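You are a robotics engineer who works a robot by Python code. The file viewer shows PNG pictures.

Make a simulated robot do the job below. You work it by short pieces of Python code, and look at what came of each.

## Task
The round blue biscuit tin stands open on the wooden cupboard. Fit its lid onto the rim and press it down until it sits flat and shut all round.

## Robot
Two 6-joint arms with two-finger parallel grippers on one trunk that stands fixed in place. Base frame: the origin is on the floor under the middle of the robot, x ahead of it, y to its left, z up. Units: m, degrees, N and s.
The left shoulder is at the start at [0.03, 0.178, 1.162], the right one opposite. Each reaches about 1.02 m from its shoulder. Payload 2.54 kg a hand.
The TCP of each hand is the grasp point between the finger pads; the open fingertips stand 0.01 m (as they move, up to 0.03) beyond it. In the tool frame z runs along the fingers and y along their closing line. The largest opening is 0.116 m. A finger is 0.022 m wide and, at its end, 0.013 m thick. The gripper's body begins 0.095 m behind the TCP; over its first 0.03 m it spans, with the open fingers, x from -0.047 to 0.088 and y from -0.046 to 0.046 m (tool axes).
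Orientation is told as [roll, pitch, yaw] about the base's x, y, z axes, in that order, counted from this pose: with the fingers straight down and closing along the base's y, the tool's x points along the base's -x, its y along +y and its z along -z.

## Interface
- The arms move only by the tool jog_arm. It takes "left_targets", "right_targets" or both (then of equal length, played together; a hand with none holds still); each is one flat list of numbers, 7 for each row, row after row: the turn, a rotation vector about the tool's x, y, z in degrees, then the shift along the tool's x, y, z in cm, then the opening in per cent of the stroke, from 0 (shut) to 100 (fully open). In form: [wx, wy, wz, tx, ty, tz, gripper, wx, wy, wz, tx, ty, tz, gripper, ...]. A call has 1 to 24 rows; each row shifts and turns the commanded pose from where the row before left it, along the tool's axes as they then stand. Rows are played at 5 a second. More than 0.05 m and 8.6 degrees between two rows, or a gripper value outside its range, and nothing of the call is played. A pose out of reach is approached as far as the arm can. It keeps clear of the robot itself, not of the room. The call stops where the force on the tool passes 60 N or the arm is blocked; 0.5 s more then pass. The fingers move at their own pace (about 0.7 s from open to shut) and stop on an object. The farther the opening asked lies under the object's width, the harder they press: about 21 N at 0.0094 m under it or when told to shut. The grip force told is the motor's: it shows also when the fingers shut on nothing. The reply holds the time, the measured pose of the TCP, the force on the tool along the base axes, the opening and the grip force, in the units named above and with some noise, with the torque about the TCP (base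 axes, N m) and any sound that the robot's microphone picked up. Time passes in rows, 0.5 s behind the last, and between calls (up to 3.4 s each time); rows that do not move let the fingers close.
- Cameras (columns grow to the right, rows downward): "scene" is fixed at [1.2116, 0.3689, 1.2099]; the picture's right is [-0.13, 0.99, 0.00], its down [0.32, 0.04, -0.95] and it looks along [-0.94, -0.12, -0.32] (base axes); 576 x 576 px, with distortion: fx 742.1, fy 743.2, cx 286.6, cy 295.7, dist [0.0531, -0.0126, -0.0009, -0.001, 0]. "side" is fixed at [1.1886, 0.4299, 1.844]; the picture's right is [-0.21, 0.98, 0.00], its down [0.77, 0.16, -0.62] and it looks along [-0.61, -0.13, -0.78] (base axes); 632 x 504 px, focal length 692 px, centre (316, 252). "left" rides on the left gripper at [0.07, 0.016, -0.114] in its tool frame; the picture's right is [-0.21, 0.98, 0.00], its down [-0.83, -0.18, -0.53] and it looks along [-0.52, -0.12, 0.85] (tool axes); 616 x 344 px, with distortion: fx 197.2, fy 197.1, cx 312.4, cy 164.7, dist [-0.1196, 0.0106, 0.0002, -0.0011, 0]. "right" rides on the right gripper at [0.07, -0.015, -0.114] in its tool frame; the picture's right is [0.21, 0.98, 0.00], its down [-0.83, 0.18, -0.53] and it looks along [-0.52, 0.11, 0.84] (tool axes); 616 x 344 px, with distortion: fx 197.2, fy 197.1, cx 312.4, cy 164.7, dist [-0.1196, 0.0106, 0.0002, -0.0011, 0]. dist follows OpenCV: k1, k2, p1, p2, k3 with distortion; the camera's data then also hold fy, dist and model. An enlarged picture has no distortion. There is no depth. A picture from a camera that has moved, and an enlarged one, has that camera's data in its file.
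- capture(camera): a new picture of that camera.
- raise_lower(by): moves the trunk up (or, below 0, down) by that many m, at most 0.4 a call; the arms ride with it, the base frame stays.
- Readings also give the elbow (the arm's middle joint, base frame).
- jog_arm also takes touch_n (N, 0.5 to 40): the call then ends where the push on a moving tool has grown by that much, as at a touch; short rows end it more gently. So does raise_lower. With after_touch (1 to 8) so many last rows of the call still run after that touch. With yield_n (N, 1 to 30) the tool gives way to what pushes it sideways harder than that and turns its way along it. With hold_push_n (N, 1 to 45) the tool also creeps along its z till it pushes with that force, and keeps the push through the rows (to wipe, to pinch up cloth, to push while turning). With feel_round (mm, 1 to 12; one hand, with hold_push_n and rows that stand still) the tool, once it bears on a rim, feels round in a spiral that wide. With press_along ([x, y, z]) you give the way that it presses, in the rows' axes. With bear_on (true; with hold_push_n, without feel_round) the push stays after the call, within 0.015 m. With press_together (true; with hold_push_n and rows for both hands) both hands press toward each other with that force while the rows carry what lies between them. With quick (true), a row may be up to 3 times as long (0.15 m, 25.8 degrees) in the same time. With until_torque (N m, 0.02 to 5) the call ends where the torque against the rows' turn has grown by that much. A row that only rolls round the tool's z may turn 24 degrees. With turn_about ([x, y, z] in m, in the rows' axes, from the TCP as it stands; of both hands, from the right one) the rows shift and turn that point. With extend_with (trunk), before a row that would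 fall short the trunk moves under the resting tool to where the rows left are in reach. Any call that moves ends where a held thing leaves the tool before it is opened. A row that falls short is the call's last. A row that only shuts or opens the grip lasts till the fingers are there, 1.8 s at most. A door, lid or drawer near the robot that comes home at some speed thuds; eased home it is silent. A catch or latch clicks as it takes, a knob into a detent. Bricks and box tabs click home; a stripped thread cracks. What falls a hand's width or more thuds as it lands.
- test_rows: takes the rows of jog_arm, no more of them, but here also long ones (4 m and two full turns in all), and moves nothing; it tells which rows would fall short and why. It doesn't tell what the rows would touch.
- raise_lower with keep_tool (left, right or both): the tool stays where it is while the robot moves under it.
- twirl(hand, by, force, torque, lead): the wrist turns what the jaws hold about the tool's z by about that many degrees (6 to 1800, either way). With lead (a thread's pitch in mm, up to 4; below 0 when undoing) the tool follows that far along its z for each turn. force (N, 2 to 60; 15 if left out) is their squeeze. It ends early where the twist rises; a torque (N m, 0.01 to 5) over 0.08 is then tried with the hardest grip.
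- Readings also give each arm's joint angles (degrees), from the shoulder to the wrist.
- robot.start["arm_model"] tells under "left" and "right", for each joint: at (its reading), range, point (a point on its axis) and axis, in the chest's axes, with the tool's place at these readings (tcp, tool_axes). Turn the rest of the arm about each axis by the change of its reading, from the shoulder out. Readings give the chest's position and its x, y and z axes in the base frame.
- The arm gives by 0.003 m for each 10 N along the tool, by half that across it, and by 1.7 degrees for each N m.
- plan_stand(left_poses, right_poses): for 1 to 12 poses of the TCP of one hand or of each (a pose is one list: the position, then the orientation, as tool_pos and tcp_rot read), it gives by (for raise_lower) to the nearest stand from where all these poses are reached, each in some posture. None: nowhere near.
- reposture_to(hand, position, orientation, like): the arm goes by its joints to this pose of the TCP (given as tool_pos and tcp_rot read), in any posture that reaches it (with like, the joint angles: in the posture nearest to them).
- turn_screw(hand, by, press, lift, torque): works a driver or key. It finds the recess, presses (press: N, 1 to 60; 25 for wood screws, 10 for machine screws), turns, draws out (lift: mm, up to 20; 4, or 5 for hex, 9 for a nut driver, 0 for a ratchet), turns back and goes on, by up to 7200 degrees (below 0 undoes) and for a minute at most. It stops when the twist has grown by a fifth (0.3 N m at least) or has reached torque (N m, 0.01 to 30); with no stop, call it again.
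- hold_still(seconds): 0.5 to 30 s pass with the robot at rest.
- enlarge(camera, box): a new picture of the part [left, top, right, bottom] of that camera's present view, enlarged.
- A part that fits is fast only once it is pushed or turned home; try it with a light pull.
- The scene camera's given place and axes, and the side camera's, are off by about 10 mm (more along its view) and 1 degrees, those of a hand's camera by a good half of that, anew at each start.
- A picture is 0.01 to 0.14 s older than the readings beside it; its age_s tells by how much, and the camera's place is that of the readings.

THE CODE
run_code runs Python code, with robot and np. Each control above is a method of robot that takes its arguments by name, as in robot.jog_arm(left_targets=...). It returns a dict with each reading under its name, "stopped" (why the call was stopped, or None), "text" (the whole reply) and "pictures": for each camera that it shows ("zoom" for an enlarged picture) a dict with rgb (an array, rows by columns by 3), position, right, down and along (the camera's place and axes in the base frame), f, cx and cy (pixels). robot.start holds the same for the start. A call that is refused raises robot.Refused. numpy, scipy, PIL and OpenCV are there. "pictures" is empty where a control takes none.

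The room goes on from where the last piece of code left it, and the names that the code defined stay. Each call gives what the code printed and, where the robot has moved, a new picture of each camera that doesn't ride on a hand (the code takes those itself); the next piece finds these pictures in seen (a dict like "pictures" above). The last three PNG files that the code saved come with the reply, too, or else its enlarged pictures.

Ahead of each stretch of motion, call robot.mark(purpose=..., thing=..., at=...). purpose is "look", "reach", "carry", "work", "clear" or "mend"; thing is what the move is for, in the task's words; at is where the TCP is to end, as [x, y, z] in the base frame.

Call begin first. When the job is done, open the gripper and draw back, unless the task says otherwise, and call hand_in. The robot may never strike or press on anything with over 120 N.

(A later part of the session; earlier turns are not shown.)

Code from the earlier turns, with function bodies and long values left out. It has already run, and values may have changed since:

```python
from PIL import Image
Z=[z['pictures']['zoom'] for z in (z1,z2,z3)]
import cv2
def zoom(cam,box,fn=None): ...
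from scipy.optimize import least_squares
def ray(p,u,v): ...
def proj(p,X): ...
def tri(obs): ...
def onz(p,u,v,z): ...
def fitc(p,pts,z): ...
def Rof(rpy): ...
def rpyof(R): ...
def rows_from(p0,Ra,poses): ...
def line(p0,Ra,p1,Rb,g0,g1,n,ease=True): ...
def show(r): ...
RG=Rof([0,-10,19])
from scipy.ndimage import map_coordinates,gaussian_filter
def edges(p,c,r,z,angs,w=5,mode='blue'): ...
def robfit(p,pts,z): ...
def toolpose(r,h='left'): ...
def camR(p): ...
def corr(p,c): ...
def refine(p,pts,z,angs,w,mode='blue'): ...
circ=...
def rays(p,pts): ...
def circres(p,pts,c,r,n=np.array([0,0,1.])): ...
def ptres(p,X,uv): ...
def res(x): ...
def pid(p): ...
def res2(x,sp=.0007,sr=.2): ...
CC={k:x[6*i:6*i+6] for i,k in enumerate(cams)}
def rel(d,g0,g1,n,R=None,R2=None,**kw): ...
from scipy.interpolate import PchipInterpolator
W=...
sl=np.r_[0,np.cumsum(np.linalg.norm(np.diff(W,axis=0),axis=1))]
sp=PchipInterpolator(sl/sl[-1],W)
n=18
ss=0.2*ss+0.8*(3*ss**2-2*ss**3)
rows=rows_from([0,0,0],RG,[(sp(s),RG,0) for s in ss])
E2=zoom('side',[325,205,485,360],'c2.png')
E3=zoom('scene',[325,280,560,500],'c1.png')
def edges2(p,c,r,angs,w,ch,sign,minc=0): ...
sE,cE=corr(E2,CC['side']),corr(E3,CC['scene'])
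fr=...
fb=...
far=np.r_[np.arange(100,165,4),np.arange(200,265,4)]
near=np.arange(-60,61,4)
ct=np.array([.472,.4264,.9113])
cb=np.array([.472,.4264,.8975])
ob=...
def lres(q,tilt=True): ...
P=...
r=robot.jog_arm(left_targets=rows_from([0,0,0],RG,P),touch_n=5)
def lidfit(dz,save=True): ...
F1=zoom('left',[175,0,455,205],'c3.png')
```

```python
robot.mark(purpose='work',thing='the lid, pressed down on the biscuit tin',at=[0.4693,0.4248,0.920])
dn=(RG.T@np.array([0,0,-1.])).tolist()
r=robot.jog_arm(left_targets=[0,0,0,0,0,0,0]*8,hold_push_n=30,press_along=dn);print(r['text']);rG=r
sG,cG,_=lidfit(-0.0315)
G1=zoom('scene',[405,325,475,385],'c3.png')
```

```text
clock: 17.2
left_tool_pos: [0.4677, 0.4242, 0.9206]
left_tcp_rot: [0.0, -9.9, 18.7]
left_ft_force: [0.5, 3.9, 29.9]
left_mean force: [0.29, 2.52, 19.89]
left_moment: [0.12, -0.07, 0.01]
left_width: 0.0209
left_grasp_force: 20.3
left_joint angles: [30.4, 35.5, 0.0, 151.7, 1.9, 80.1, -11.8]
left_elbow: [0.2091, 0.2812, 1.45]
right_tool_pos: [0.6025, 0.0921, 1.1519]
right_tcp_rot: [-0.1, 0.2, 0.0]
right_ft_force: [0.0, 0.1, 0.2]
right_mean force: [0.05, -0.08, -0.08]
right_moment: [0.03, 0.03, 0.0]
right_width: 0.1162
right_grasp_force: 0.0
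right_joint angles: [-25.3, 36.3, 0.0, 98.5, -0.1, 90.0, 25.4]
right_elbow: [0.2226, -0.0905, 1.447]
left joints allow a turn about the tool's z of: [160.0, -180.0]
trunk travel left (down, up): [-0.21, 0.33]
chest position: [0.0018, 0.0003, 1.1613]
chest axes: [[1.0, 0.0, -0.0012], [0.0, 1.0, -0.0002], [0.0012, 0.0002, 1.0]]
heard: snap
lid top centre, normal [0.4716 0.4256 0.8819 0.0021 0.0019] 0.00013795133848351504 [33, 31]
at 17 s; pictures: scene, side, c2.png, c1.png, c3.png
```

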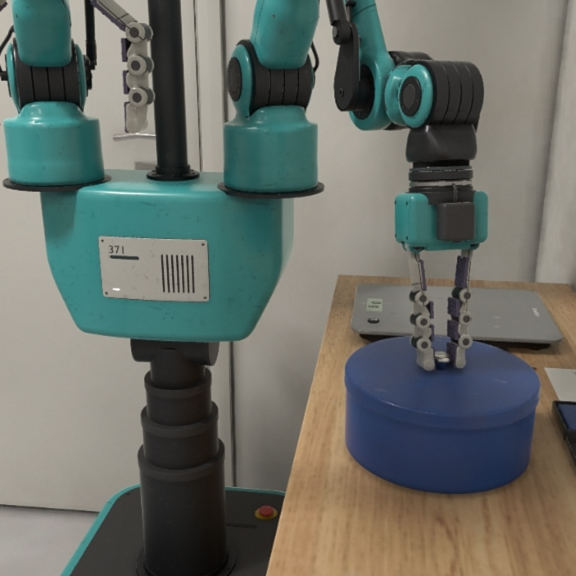

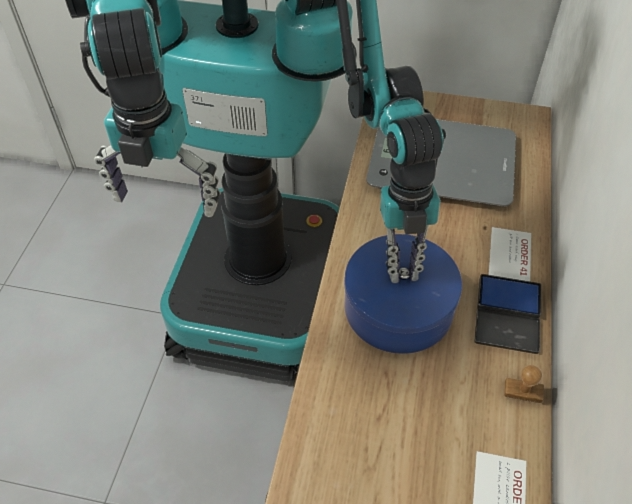

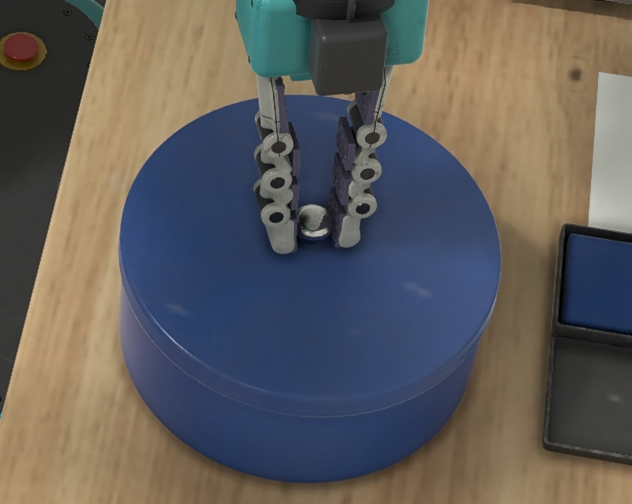

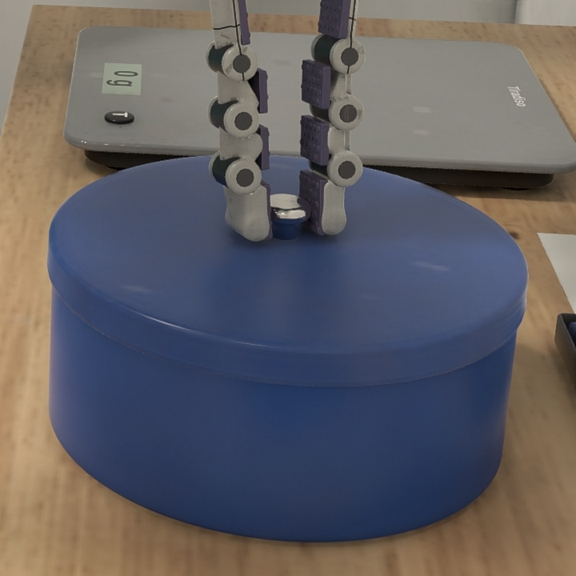

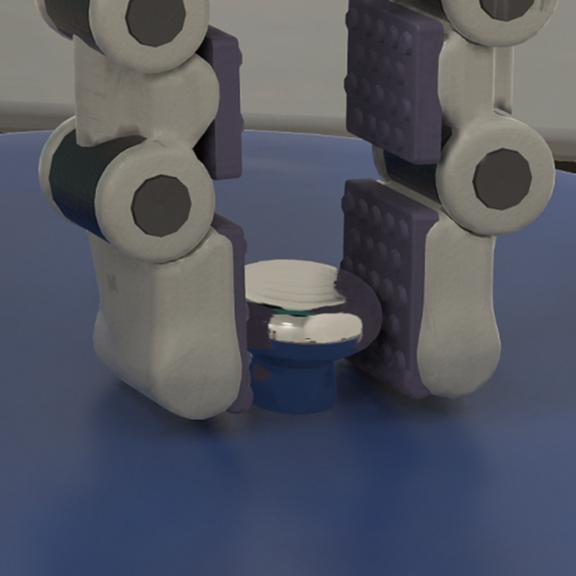

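```python
c=robot.capture(camera='left');print(c['text'],list(c.keys()));print(c['pictures']['left']['position'],F1['position'])
H1=zoom('right',[410,0,545,120],'c3.png')
def botfit(s,c):
    cb=np.array([.4706,.4261,.7965]);an=np.arange(-66,60,4)
    ob=[(s,edges2(s,cb,.0983,an,9,'br',-1,5)),(c,edges2(c,cb,.0983,an,14,'br',-1,5))]
    f=least_squares(lambda q:np.concatenate([circres(p,e,q[:3],.0983) for p,e in ob]),cb,loss='soft_l1',f_scale=.0002,x_scale=.001)
    print('tin bottom',f.x,np.std(f.fun));return f.x
botfit(sE,cE);botfit(sG,cG)
```

```text
taken ['stopped', 'text', 'taken', 'pictures']
[0.3793 0.4117 1.0201] [0.3807 0.4115 1.024 ]
tin bottom [0.4705 0.4261 0.7953] 7.039880322104238e-05
tin bottom [0.4703 0.4256 0.7952] 6.721188588546841e-05
at 17 s; pictures: c3.png
```

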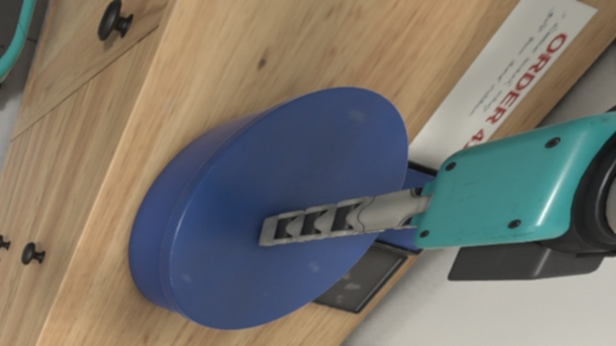

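```python
robot.mark(purpose='work',thing='the lid, tried with a light pull',at=[0.468,0.4245,0.924])
r=robot.jog_arm(left_targets=rel([0,0,0.005],0,0,3,ease=False)+[0,0,0,0,0,0,0]*2);print(r['text']);rH=r
sH,cH,q=lidfit(-0.029);b=botfit(sH,cH);print('lid top over tin bottom',q[2]-b[2],'pressed:',0.8819-0.7952)
```

```text
clock: 18.3
left_tool_pos: [0.4677, 0.4242, 0.9206]
left_tcp_rot: [0.2, -9.8, 18.8]
left_ft_force: [-1.7, 1.8, 14.1]
left_mean force: [-1.68, 1.78, 14.91]
left_moment: [0.09, 0.0, 0.01]
left_width: 0.0209
left_grasp_force: 19.9
left_joint angles: [30.3, 35.3, 0.0, 151.6, 1.9, 80.2, -11.7]
left_elbow: [0.2051, 0.2774, 1.4522]
right_tool_pos: [0.6032, 0.0933, 1.1521]
right_tcp_rot: [-0.1, 0.2, 0.0]
right_ft_force: [-0.3, 0.2, -0.1]
right_mean force: [-0.08, -0.56, 0.25]
right_moment: [0.0, 0.0, 0.02]
right_width: 0.1162
right_grasp_force: 0.1
right_joint angles: [-25.3, 36.2, 0.0, 98.5, -0.1, 90.0, 25.4]
right_elbow: [0.2167, -0.091, 1.4487]
left joints allow a turn about the tool's z of: [160.0, -180.0]
trunk travel left (down, up): [-0.21, 0.33]
chest position: [0.0024, 0.0006, 1.16]
chest axes: [[1.0, 0.0, -0.002], [0.0, 1.0, -0.0009], [0.002, 0.0009, 1.0]]
lid top centre, normal [0.4716 0.4256 0.8819 0.0022 0.0023] 0.00012746326166890854 [32, 31]
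tin bottom [0.4703 0.4256 0.7952] 6.389164986737603e-05
lid top over tin bottom 0.08662460767987445 pressed: 0.0867
at 18 s; pictures: scene, side, c2.png, c1.png
```

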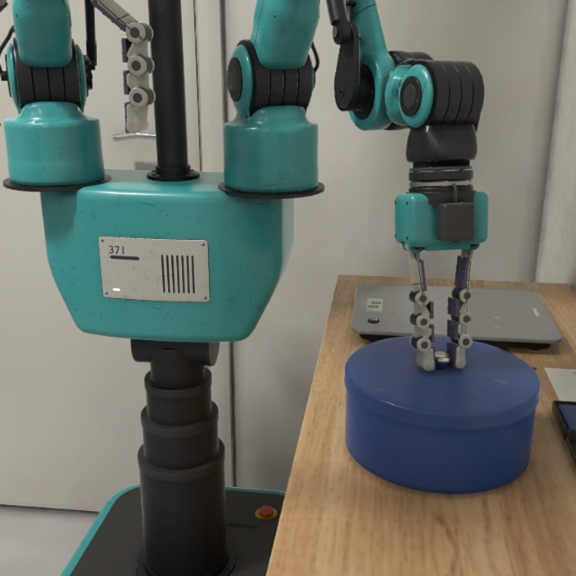

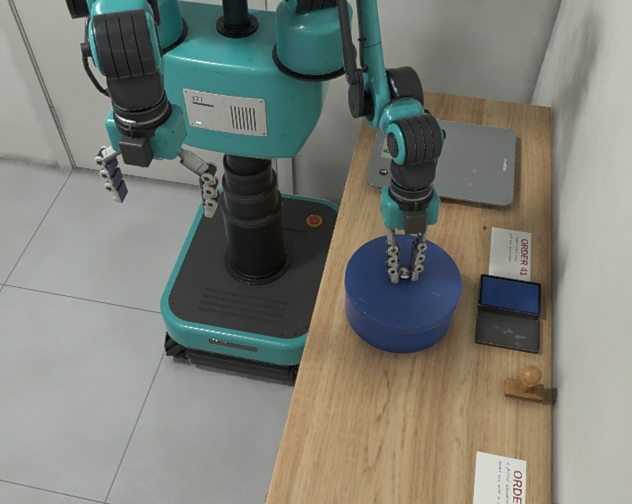

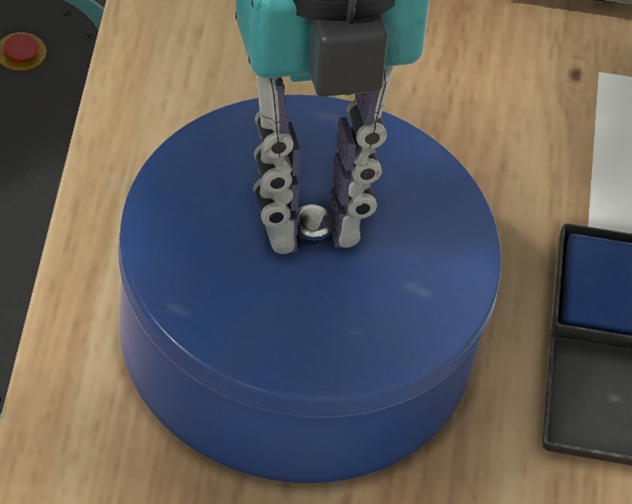

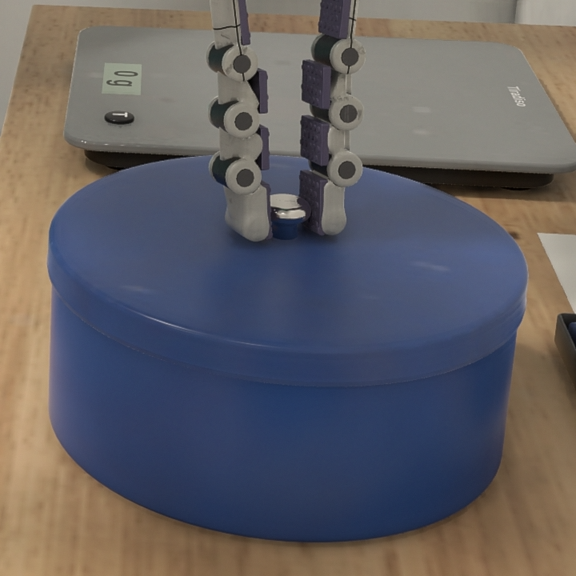

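```python
r=robot.jog_arm(left_targets=rel([0,0,0.009],0,0,3,ease=False)+[0,0,0,0,0,0,0]*2);print(r['text']);rH=r
sH,cH,q=lidfit(-0.029);b=botfit(sH,cH);print('lid top over tin bottom',q[2]-b[2],'pressed:',0.8819-0.7952)
```

```text
clock: 19.7
left_tool_pos: [0.4704, 0.425, 0.9243]
left_tcp_rot: [0.1, -9.7, 18.7]
left_ft_force: [0.9, 0.4, -1.6]
left_mean force: [0.26, -0.18, -1.1]
left_moment: [-0.04, 0.0, 0.05]
left_width: 0.0209
left_grasp_force: 20.7
left_joint angles: [30.4, 34.5, 0.0, 150.6, 2.0, 80.4, -11.8]
left_elbow: [0.1993, 0.2812, 1.4505]
right_tool_pos: [0.6047, 0.0925, 1.1521]
right_tcp_rot: [-0.1, 0.2, 0.0]
right_ft_force: [0.2, -0.8, -0.3]
right_mean force: [0.2, 0.04, 0.29]
right_moment: [0.0, 0.02, 0.02]
right_width: 0.1162
right_grasp_force: 0.0
right_joint angles: [-25.3, 36.0, 0.0, 98.5, -0.1, 89.9, 25.3]
right_elbow: [0.2196, -0.0921, 1.4465]
left joints allow a turn about the tool's z of: [160.0, -180.0]
trunk travel left (down, up): [-0.21, 0.33]
chest position: [0.0034, 0.0017, 1.1611]
chest axes: [[1.0, 0.0, -0.0031], [0.0, 1.0, -0.0016], [0.0031, 0.0016, 1.0]]
heard: pop
lid top centre, normal [ 0.4725  0.4262  0.886  -0.0002  0.0034] 0.00013912385789630977 [33, 31]
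tin bottom [0.4707 0.4256 0.7953] 6.758703125570277e-05
lid top over tin bottom 0.09072825195465917 pressed: 0.0867
at 20 s; pictures: scene, side, c2.png, c1.png
```

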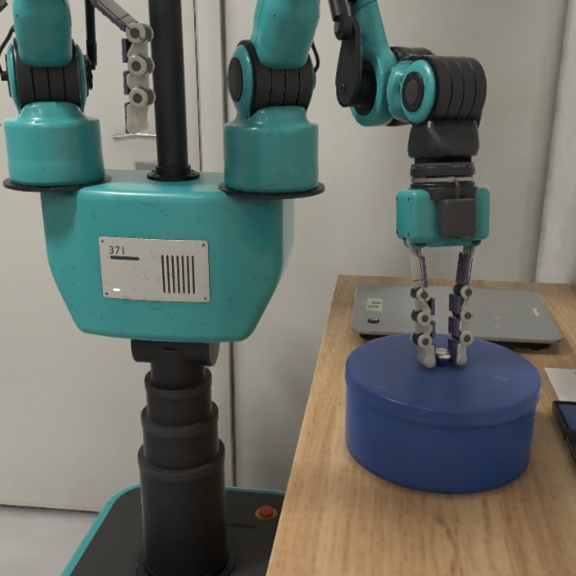

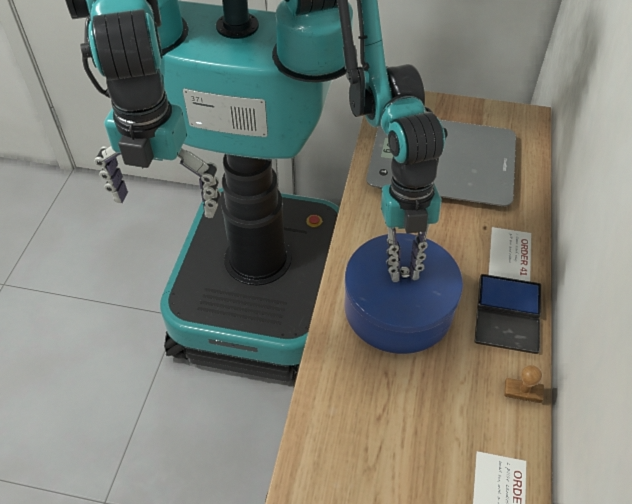

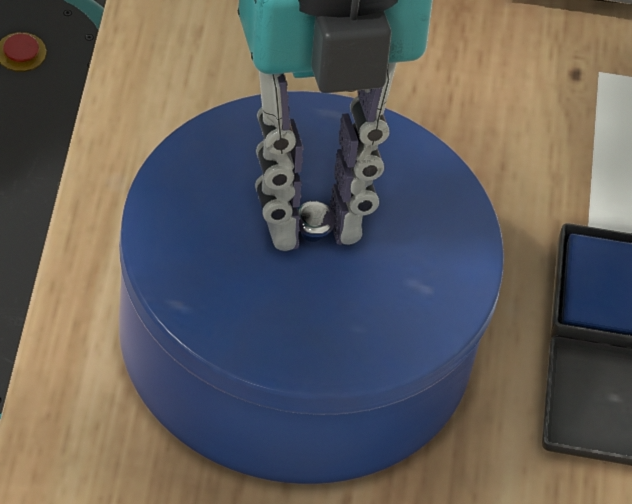

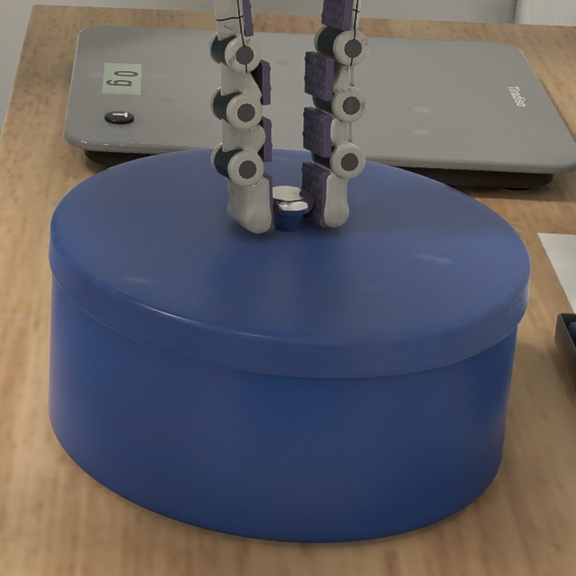

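```python
robot.mark(purpose='mend',thing='the lid, lifted clear of the rim after the pull freed it',at=[0.4695,0.4245,0.946])
r=robot.jog_arm(left_targets=rel([-0.0005,-0.0005,0.022],0,0,4));print(r['text']);rI=r
sI,cI,q=lidfit(r['left_tool_pos'][2]-0.9243-0.027);b=botfit(sI,cI)
```

```text
clock: 20.9
left_tool_pos: [0.468, 0.4258, 0.9456]
left_tcp_rot: [0.1, -9.6, 18.7]
left_ft_force: [0.3, 0.1, -1.1]
left_moment: [0.0, 0.01, -0.01]
left_width: 0.0209
left_grasp_force: 20.4
left_joint angles: [30.3, 31.0, 0.0, 147.3, 2.0, 80.4, -11.7]
left_elbow: [0.1866, 0.2709, 1.4642]
right_tool_pos: [0.6047, 0.0924, 1.1519]
right_tcp_rot: [-0.1, 0.2, 0.0]
right_ft_force: [-0.3, 0.0, -0.1]
right_moment: [0.0, -0.03, 0.01]
right_width: 0.1162
right_grasp_force: 0.0
right_joint angles: [-25.3, 36.0, 0.0, 98.5, -0.1, 90.0, 25.3]
right_elbow: [0.2196, -0.0921, 1.4465]
left joints allow a turn about the tool's z of: [160.0, -180.0]
trunk travel left (down, up): [-0.21, 0.33]
chest position: [0.0034, 0.0017, 1.1611]
chest axes: [[1.0, 0.0, -0.0031], [0.0, 1.0, -0.0016], [0.0031, 0.0016, 1.0]]
lid top centre, normal [ 0.4715  0.4248  0.9074 -0.001   0.0033] 0.00010932140507697505 [32, 32]
tin bottom [0.4707 0.4256 0.7953] 6.803808684401096e-05
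at 21 s; pictures: scene, side, c2.png, c1.png
```

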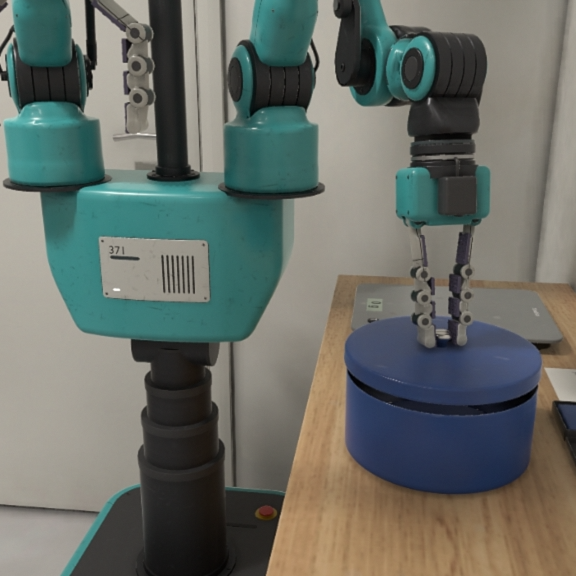

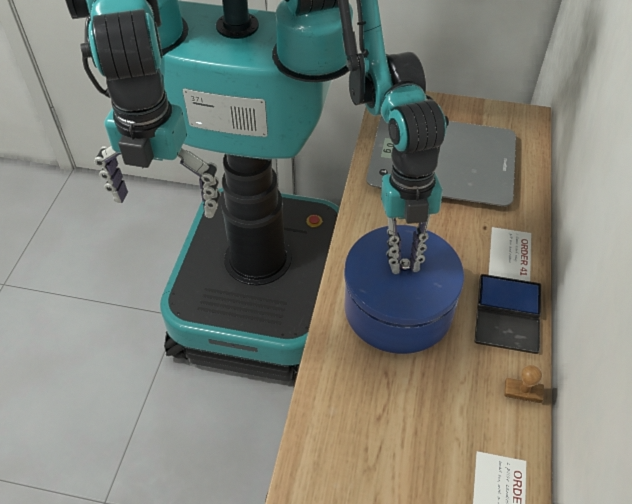

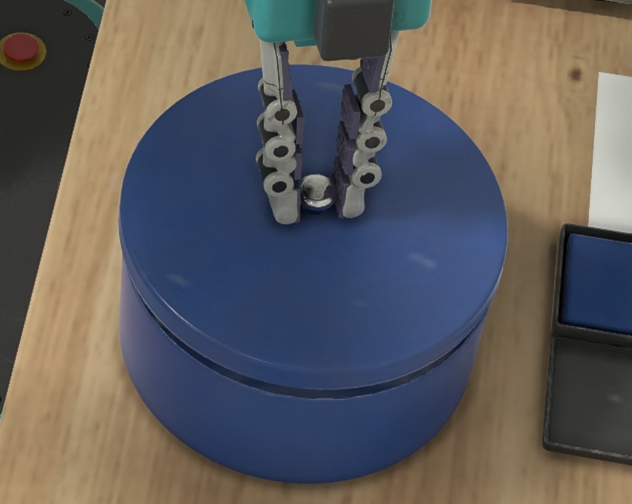

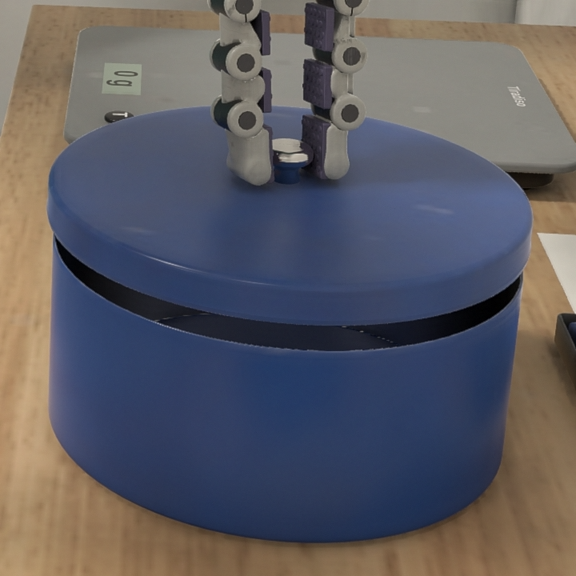

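```python
robot.mark(purpose='work',thing='the lid, pressed home on the biscuit tin',at=[0.4685,0.425,0.920])
P=[([-0.0002,0.0004,-0.005],RG,0),([-0.0003,0.0006,-0.009],RG,0)]+[([-0.0003,0.0006,-0.009-0.0025*i],RG,0) for i in range(1,9)]
r=robot.jog_arm(left_targets=rows_from([0,0,0],RG,P),touch_n=6);show(r);print([l for l in r['text'].split('\n') if 'heard' in l])
_,_,q=lidfit(r['left_tool_pos'][2]-0.9243-0.027,False)
if q[2]<0.885 and np.hypot(q[3],q[4])<0.012:
    r=robot.jog_arm(left_targets=[0,0,0,0,0,0,0]*10,hold_push_n=44,press_along=dn);print(r['text'])
rJ=r
sJ,cJ,q=lidfit(r['left_tool_pos'][2]-0.9243-0.027);b=botfit(sJ,cJ);print('lid top over tin bottom',q[2]-b[2])
```

```text
{'stopped': "stopped in row 10 (left hand): the force on the tool changed by as much as was asked; the commanded pose now lies on the row's line, as far along as the tool got", 'clock': 23.6, 'left_tool_pos': [0.4687, 0.4251, 0.9218], 'left_tcp_rot': [0.2, -9.6, 18.7], 'left_ft_force': [-0.9, -0.2, -1.8], 'left_moment': [0.04, 0.02, -0.02], 'left_width': 0.0209, 'left_grasp_force': 20.8, 'left_joint angles': [30.3, 35.1, 0.0, 151.4, 1.9, 80.4, -11.7], 'chest position': [0.0033, 0.0018, 1.161]}
['heard: snap']
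lid top centre, normal [0.472  0.4254 0.8818 0.0029 0.0024] 0.0001233258539942256 [32, 31]
clock: 26.0
left_tool_pos: [0.4685, 0.4249, 0.9214]
left_tcp_rot: [0.1, -10.1, 18.7]
left_ft_force: [2.4, 3.3, 41.1]
left_mean force: [2.11, 3.36, 34.27]
left_moment: [0.05, -0.08, 0.02]
left_width: 0.0209
left_grasp_force: 19.8
left_joint angles: [30.4, 35.6, 0.0, 151.8, 2.0, 80.0, -11.8]
left_elbow: [0.2086, 0.2824, 1.448]
right_tool_pos: [0.6044, 0.091, 1.1526]
right_tcp_rot: [0.0, 0.1, 0.0]
right_ft_force: [0.1, -0.9, 0.1]
right_mean force: [-0.04, 0.09, -0.12]
right_moment: [-0.01, -0.01, -0.02]
right_width: 0.1162
right_grasp_force: 0.1
right_joint angles: [-25.3, 36.4, 0.0, 98.5, -0.1, 90.0, 25.3]
right_elbow: [0.2207, -0.0869, 1.4461]
left joints allow a turn about the tool's z of: [160.0, -180.0]
trunk travel left (down, up): [-0.21, 0.33]
chest position: [0.0022, 0.0001, 1.1617]
chest axes: [[1.0, -0.0001, -0.0008], [0.0001, 1.0, 0.0005], [0.0008, -0.0005, 1.0]]
lid top centre, normal [0.472  0.4254 0.8818 0.0025 0.0021] 0.00013118854046267664 [32, 31]
tin bottom [0.4707 0.4254 0.7952] 6.441197629747416e-05
lid top over tin bottom 0.08659052132927458
at 26 s; pictures: scene, side, c2.png, c1.png
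```

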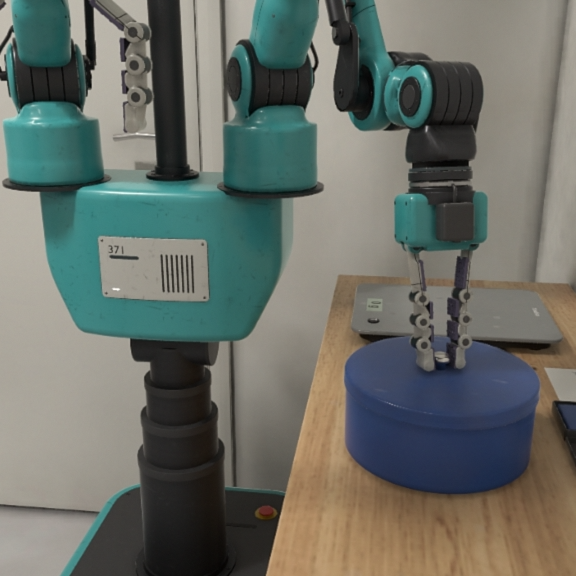

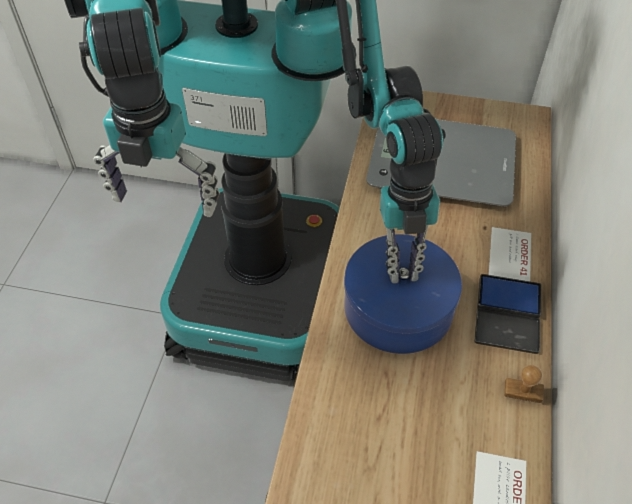

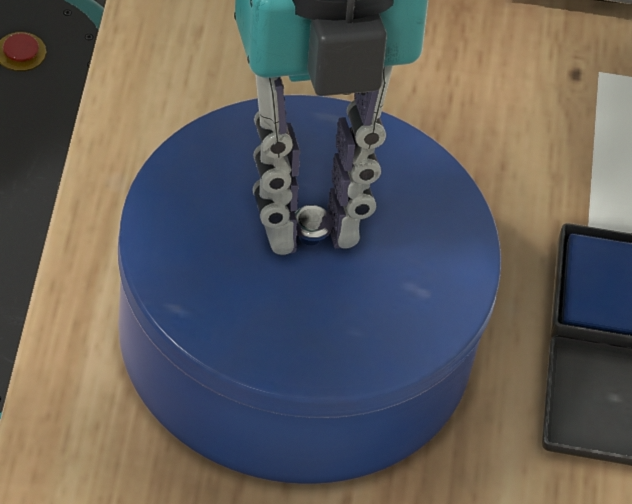

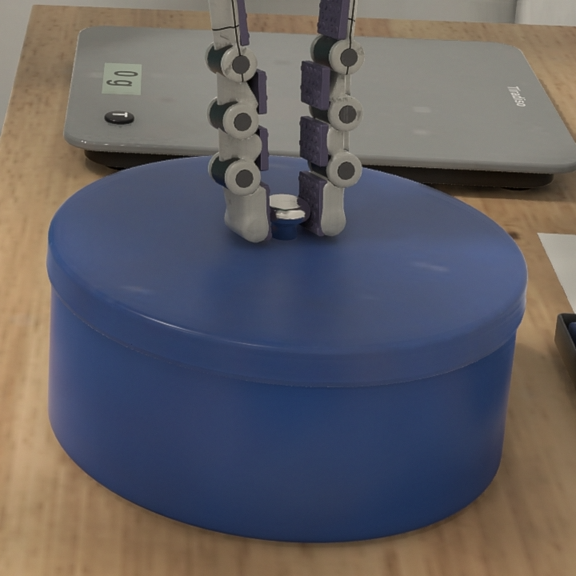

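```python
robot.mark(purpose='work',thing='the lid, tried with a very light pull',at=[0.4687,0.425,0.9218])
def up(d,n):
    r=robot.jog_arm(left_targets=rel([0,0,d],0,0,n)+[0,0,0,0,0,0,0]*3)
    print(round(d,4),r['left_tool_pos'],r['left_ft_force'],r['left_mean force'],r['left_moment'],[l for l in r['text'].split('\n') if 'heard' in l]);return r
r=up(0.0122,4)
fz=r['left_mean force'][2]
if fz>-1.2 and 'pop' not in r['text']:
    r=up((fz+1.7)/3300,2)
rK=r
sK,cK,q=lidfit(-0.031);b=botfit(sK,cK);print('lid top over tin bottom',q[2]-b[2])
```

```text
0.0122 [0.4685, 0.425, 0.9215] [0.2, -2.9, 5.2] [-0.2, -1.79, 4.91] [-0.02, 0.07, 0.02] []
0.002 [0.4685, 0.425, 0.9215] [-0.2, 1.1, -1.5] [-0.3, -0.38, -0.39] [-0.05, 0.05, 0.04] []
lid top centre, normal [0.472  0.4254 0.8819 0.0018 0.0022] 0.00012829070766300036 [32, 31]
tin bottom [0.4707 0.4254 0.7953] 6.54060240678422e-05
lid top over tin bottom 0.08663247297146537
at 29 s; pictures: scene, side, c2.png, c1.png
```

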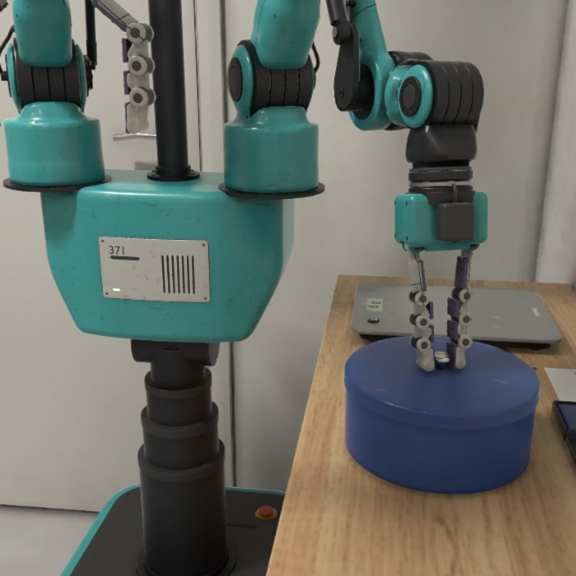

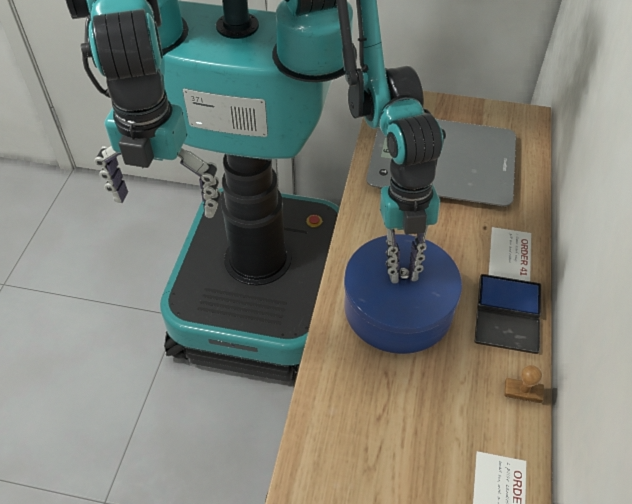

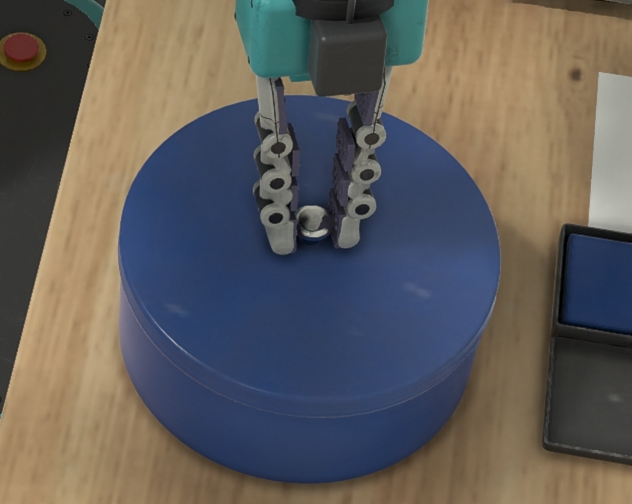

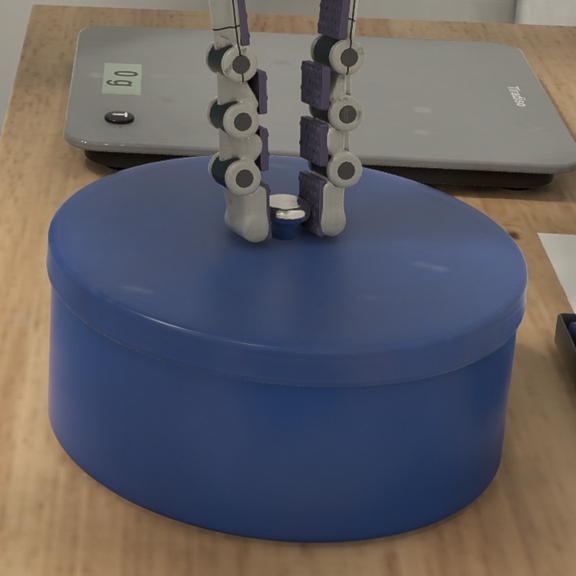

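```python
r=up(0.0005,1)
sK,cK,q=lidfit(-0.031,False);b=botfit(sK,cK);print('lid top over tin bottom',q[2]-b[2])
```

```text
0.0005 [0.4694, 0.4264, 0.9205] [-0.6, 0.6, 1.0] [-0.23, -0.02, -0.14] [-0.08, 0.1, 0.04] ['heard: pop']
lid top centre, normal [ 0.472   0.4258  0.8832 -0.0009  0.0005] 0.00014258685071733574 [33, 31]
tin bottom [0.4707 0.4254 0.7953] 6.930244731394822e-05
lid top over tin bottom 0.08799181864208594
at 30 s; pictures: scene, side, 099_zoom.png, 100_zoom.png
```

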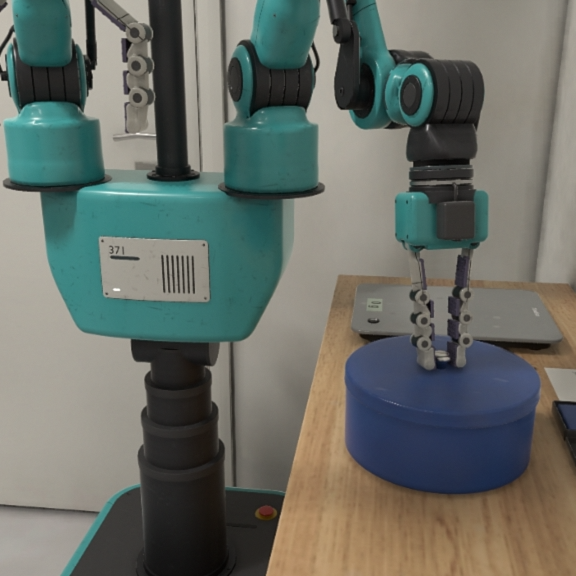

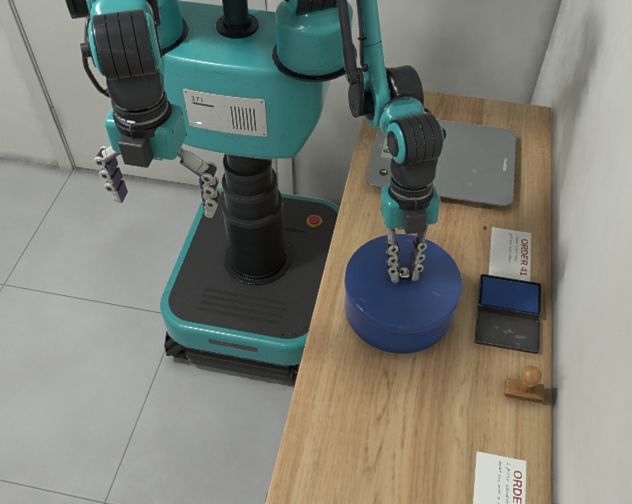

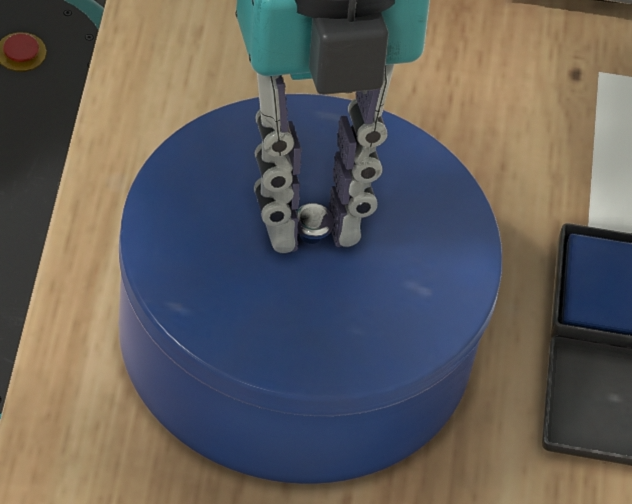

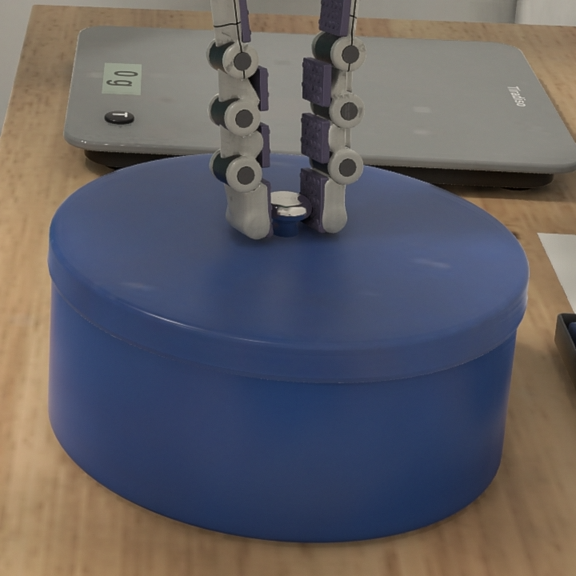

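```python
robot.mark(purpose='mend',thing='the lid, lifted clear of the rim after the pull freed it',at=[0.4685,0.4255,0.944])
r=robot.jog_arm(left_targets=rel([0,0,0.023],0,0,4));show(r)
_,_,q=lidfit(-0.007,False)
d=np.array([0.4717,0.4254])-q[:2];drop=q[2]-0.8818;print(d,drop)
if np.abs(d).max()<0.003 and 0.02<drop<0.028:
    d=0.6*d
    robot.mark(purpose='work',thing='the lid, pressed home on the biscuit tin',at=[0.4685,0.425,0.921])
    zs=np.r_[0.004,0.008,np.linspace(0.011,0.023+0.0013+0.007,8)]
    P=[([*(d*min(1,z/0.008)),-z],RG,0) for z in zs]
    r=robot.jog_arm(left_targets=rows_from([0,0,0],RG,P)+[0,0,0,0,0,0,0]*2,touch_n=38);print(r['text'])
    sJ,cJ,q=lidfit(-0.031);b=botfit(sJ,cJ);print('lid top over tin bottom',q[2]-b[2])
    G1=zoom('scene',[405,325,475,385],'c3.png')
```

```text
{'stopped': None, 'clock': 30.7, 'left_tool_pos': [0.4698, 0.4245, 0.9426], 'left_tcp_rot': [0.1, -10.0, 18.7], 'left_ft_force': [-0.7, 0.2, -0.9], 'left_moment': [0.02, 0.0, -0.03], 'left_width': 0.0209, 'left_grasp_force': 19.9, 'left_joint angles': [30.3, 31.4, 0.0, 148.0, 1.9, 79.9, -11.7], 'chest position': [0.003, 0.001, 1.1598]}
lid top centre, normal [ 0.4721  0.4251  0.9043 -0.0051 -0.0011] 9.937172207378701e-05 [32, 31]
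[-0.0004  0.0003] 0.022537167081521647
clock: 33.3
left_tool_pos: [0.469, 0.4259, 0.919]
left_tcp_rot: [0.1, -10.0, 18.7]
left_ft_force: [1.9, 2.7, 24.6]
left_mean force: [0.86, 2.63, 22.17]
left_moment: [-0.05, 0.1, -0.02]
left_width: 0.0209
left_grasp_force: 20.5
left_joint angles: [30.4, 35.4, 0.0, 151.7, 2.0, 80.1, -11.8]
left_elbow: [0.2067, 0.2828, 1.4509]
right_tool_pos: [0.6031, 0.0921, 1.1524]
right_tcp_rot: [-0.1, 0.2, 0.0]
right_ft_force: [0.2, 0.0, -0.3]
right_mean force: [0.0, -0.41, -0.13]
right_moment: [-0.06, 0.03, 0.01]
right_width: 0.1162
right_grasp_force: 0.0
right_joint angles: [-25.3, 36.3, 0.0, 98.6, -0.1, 90.0, 25.4]
right_elbow: [0.2181, -0.0899, 1.4477]
left joints allow a turn about the tool's z of: [160.0, -180.0]
trunk travel left (down, up): [-0.21, 0.33]
chest position: [0.0017, 0.0006, 1.1617]
chest axes: [[1.0, 0.0, -0.0018], [0.0, 1.0, -0.0004], [0.0018, 0.0004, 1.0]]
heard: snap
lid top centre, normal [ 0.4722  0.4257  0.8818 -0.004   0.0007] 0.00013391115051072334 [32, 31]
tin bottom [0.4708 0.4257 0.7952] 6.503211796254014e-05
lid top over tin bottom 0.08660579035925386
at 33 s; pictures: scene, side, c2.png, c1.png, c3.png
```

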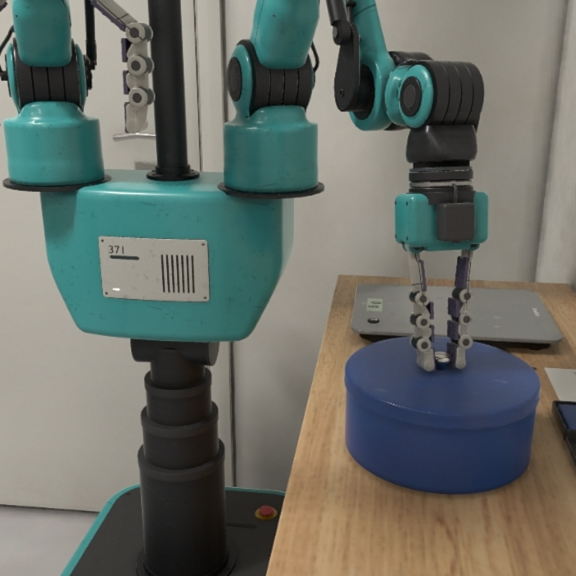

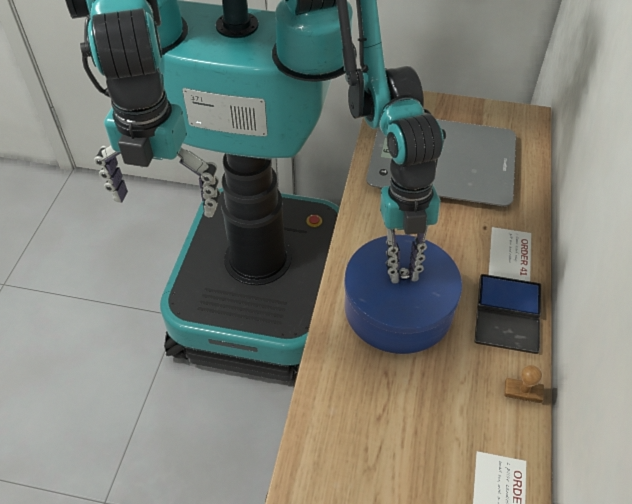

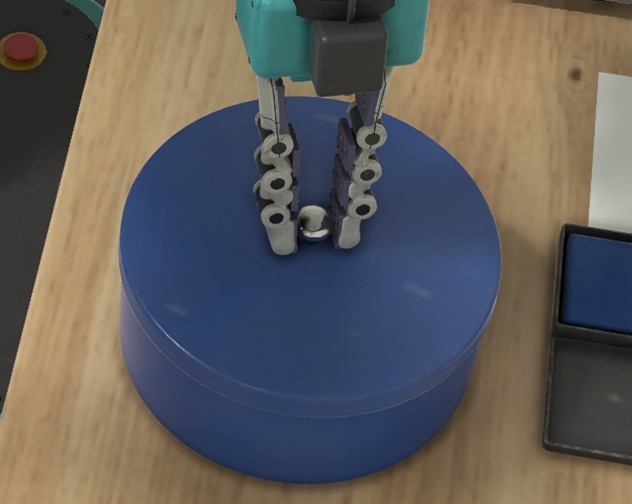

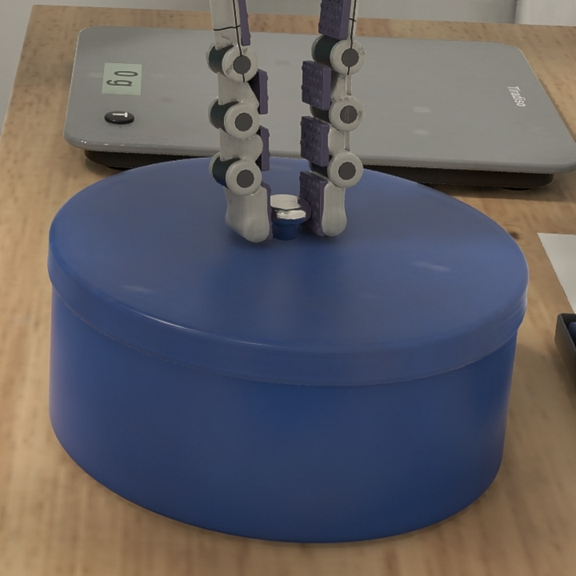

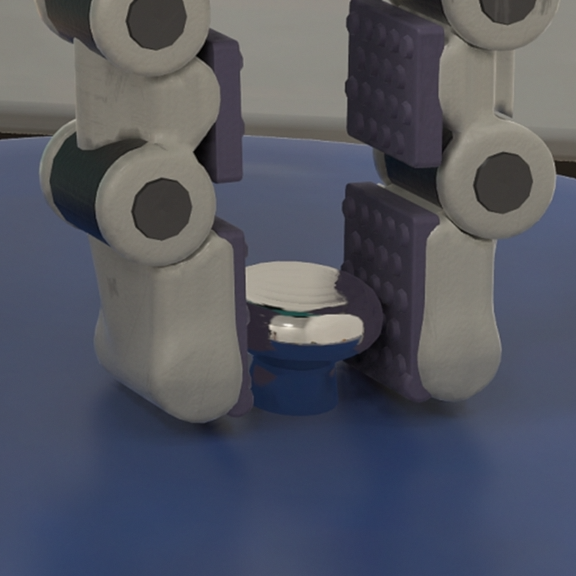

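```python
robot.mark(purpose='clear',thing='the lid of the biscuit tin',at=[0.455,0.42,1.03])
P=[([0,0,0.004],RG,0),([0,0,0.004],RG,38)]+line([0,0,0.004],RG,[-0.014,-0.005,0.118],RG,40,60,6)
r=robot.jog_arm(left_targets=rows_from([0,0,0],RG,P));print(r['text'])
sJ,cJ,q=lidfit(-0.031);b=botfit(sJ,cJ);print('lid top over tin bottom',q[2]-b[2])
H1=zoom('right',[410,0,545,120],'c3.png')
```

```text
clock: 40.2
left_tool_pos: [0.4539, 0.4199, 1.0298]
left_tcp_rot: [-0.3, -10.0, 18.8]
left_ft_force: [-0.2, 0.8, 0.1]
left_moment: [-0.03, 0.04, 0.01]
left_width: 0.0695
left_grasp_force: 0.1
left_joint angles: [30.9, 17.7, 0.0, 133.6, 2.3, 80.1, -12.3]
left_elbow: [0.1217, 0.2336, 1.4975]
right_tool_pos: [0.6037, 0.0928, 1.1523]
right_tcp_rot: [-0.1, 0.2, 0.0]
right_ft_force: [0.6, -0.4, -0.6]
right_moment: [0.03, 0.03, -0.03]
right_width: 0.1162
right_grasp_force: 0.0
right_joint angles: [-25.3, 36.1, 0.0, 98.5, -0.1, 90.0, 25.3]
right_elbow: [0.2182, -0.0896, 1.4457]
left joints allow a turn about the tool's z of: [160.0, -180.0]
trunk travel left (down, up): [-0.21, 0.33]
chest position: [0.0036, 0.002, 1.1609]
chest axes: [[1.0, 0.0, -0.0028], [0.0, 1.0, -0.0014], [0.0028, 0.0014, 1.0]]
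lid top centre, normal [0.4722 0.4257 0.8819 0.003  0.002 ] 0.00012863151213966372 [34, 34]
tin bottom [0.4708 0.4257 0.7952] 6.759582497128961e-05
lid top over tin bottom 0.08662051235877122
at 40 s; pictures: scene, side, c2.png, c1.png, c3.png
```

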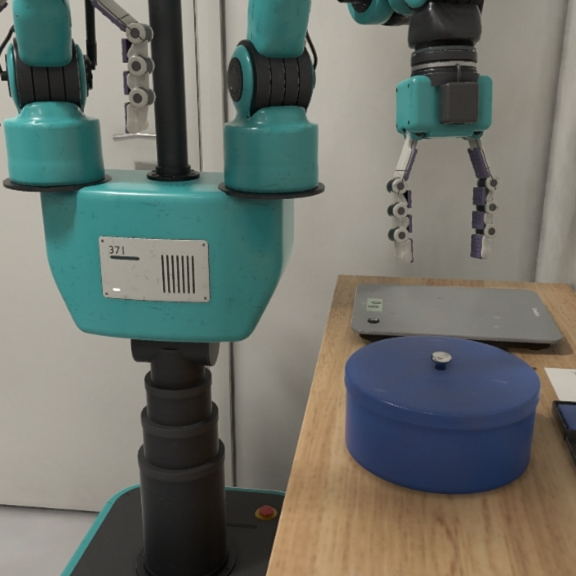

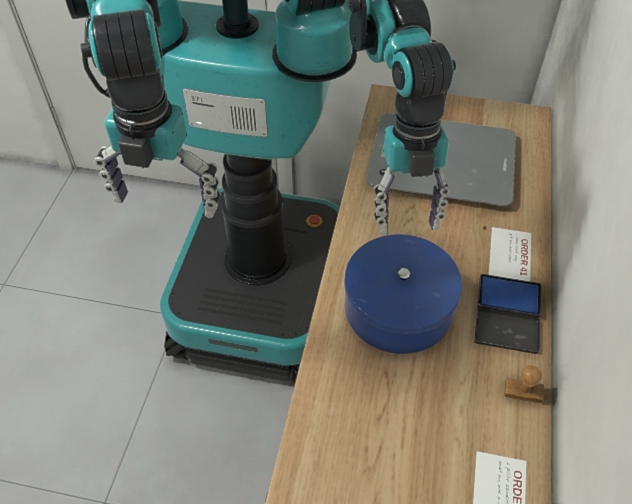

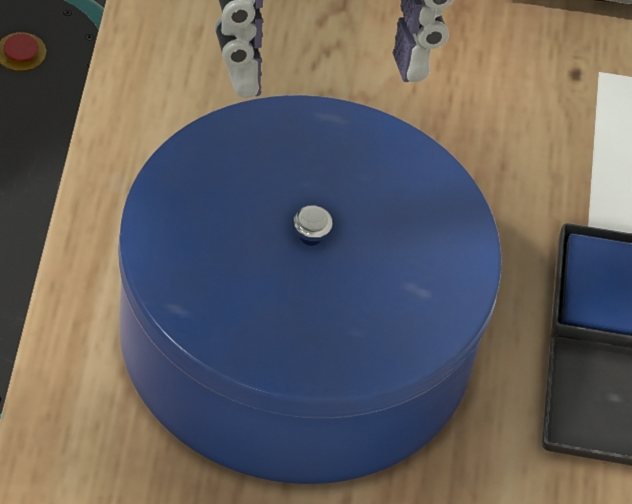

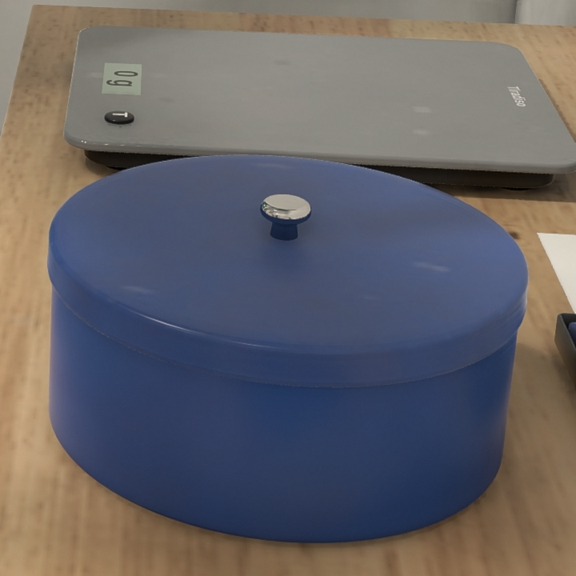

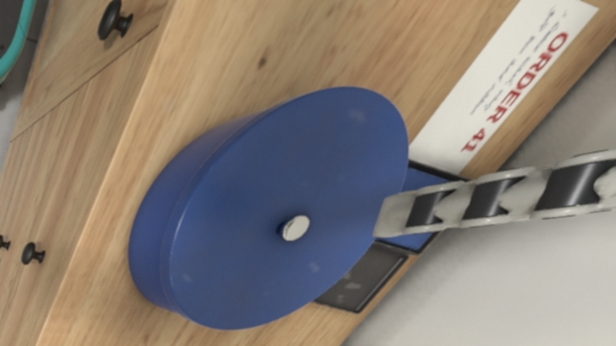

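Request:
hand_in()

```text
Handed in.
```

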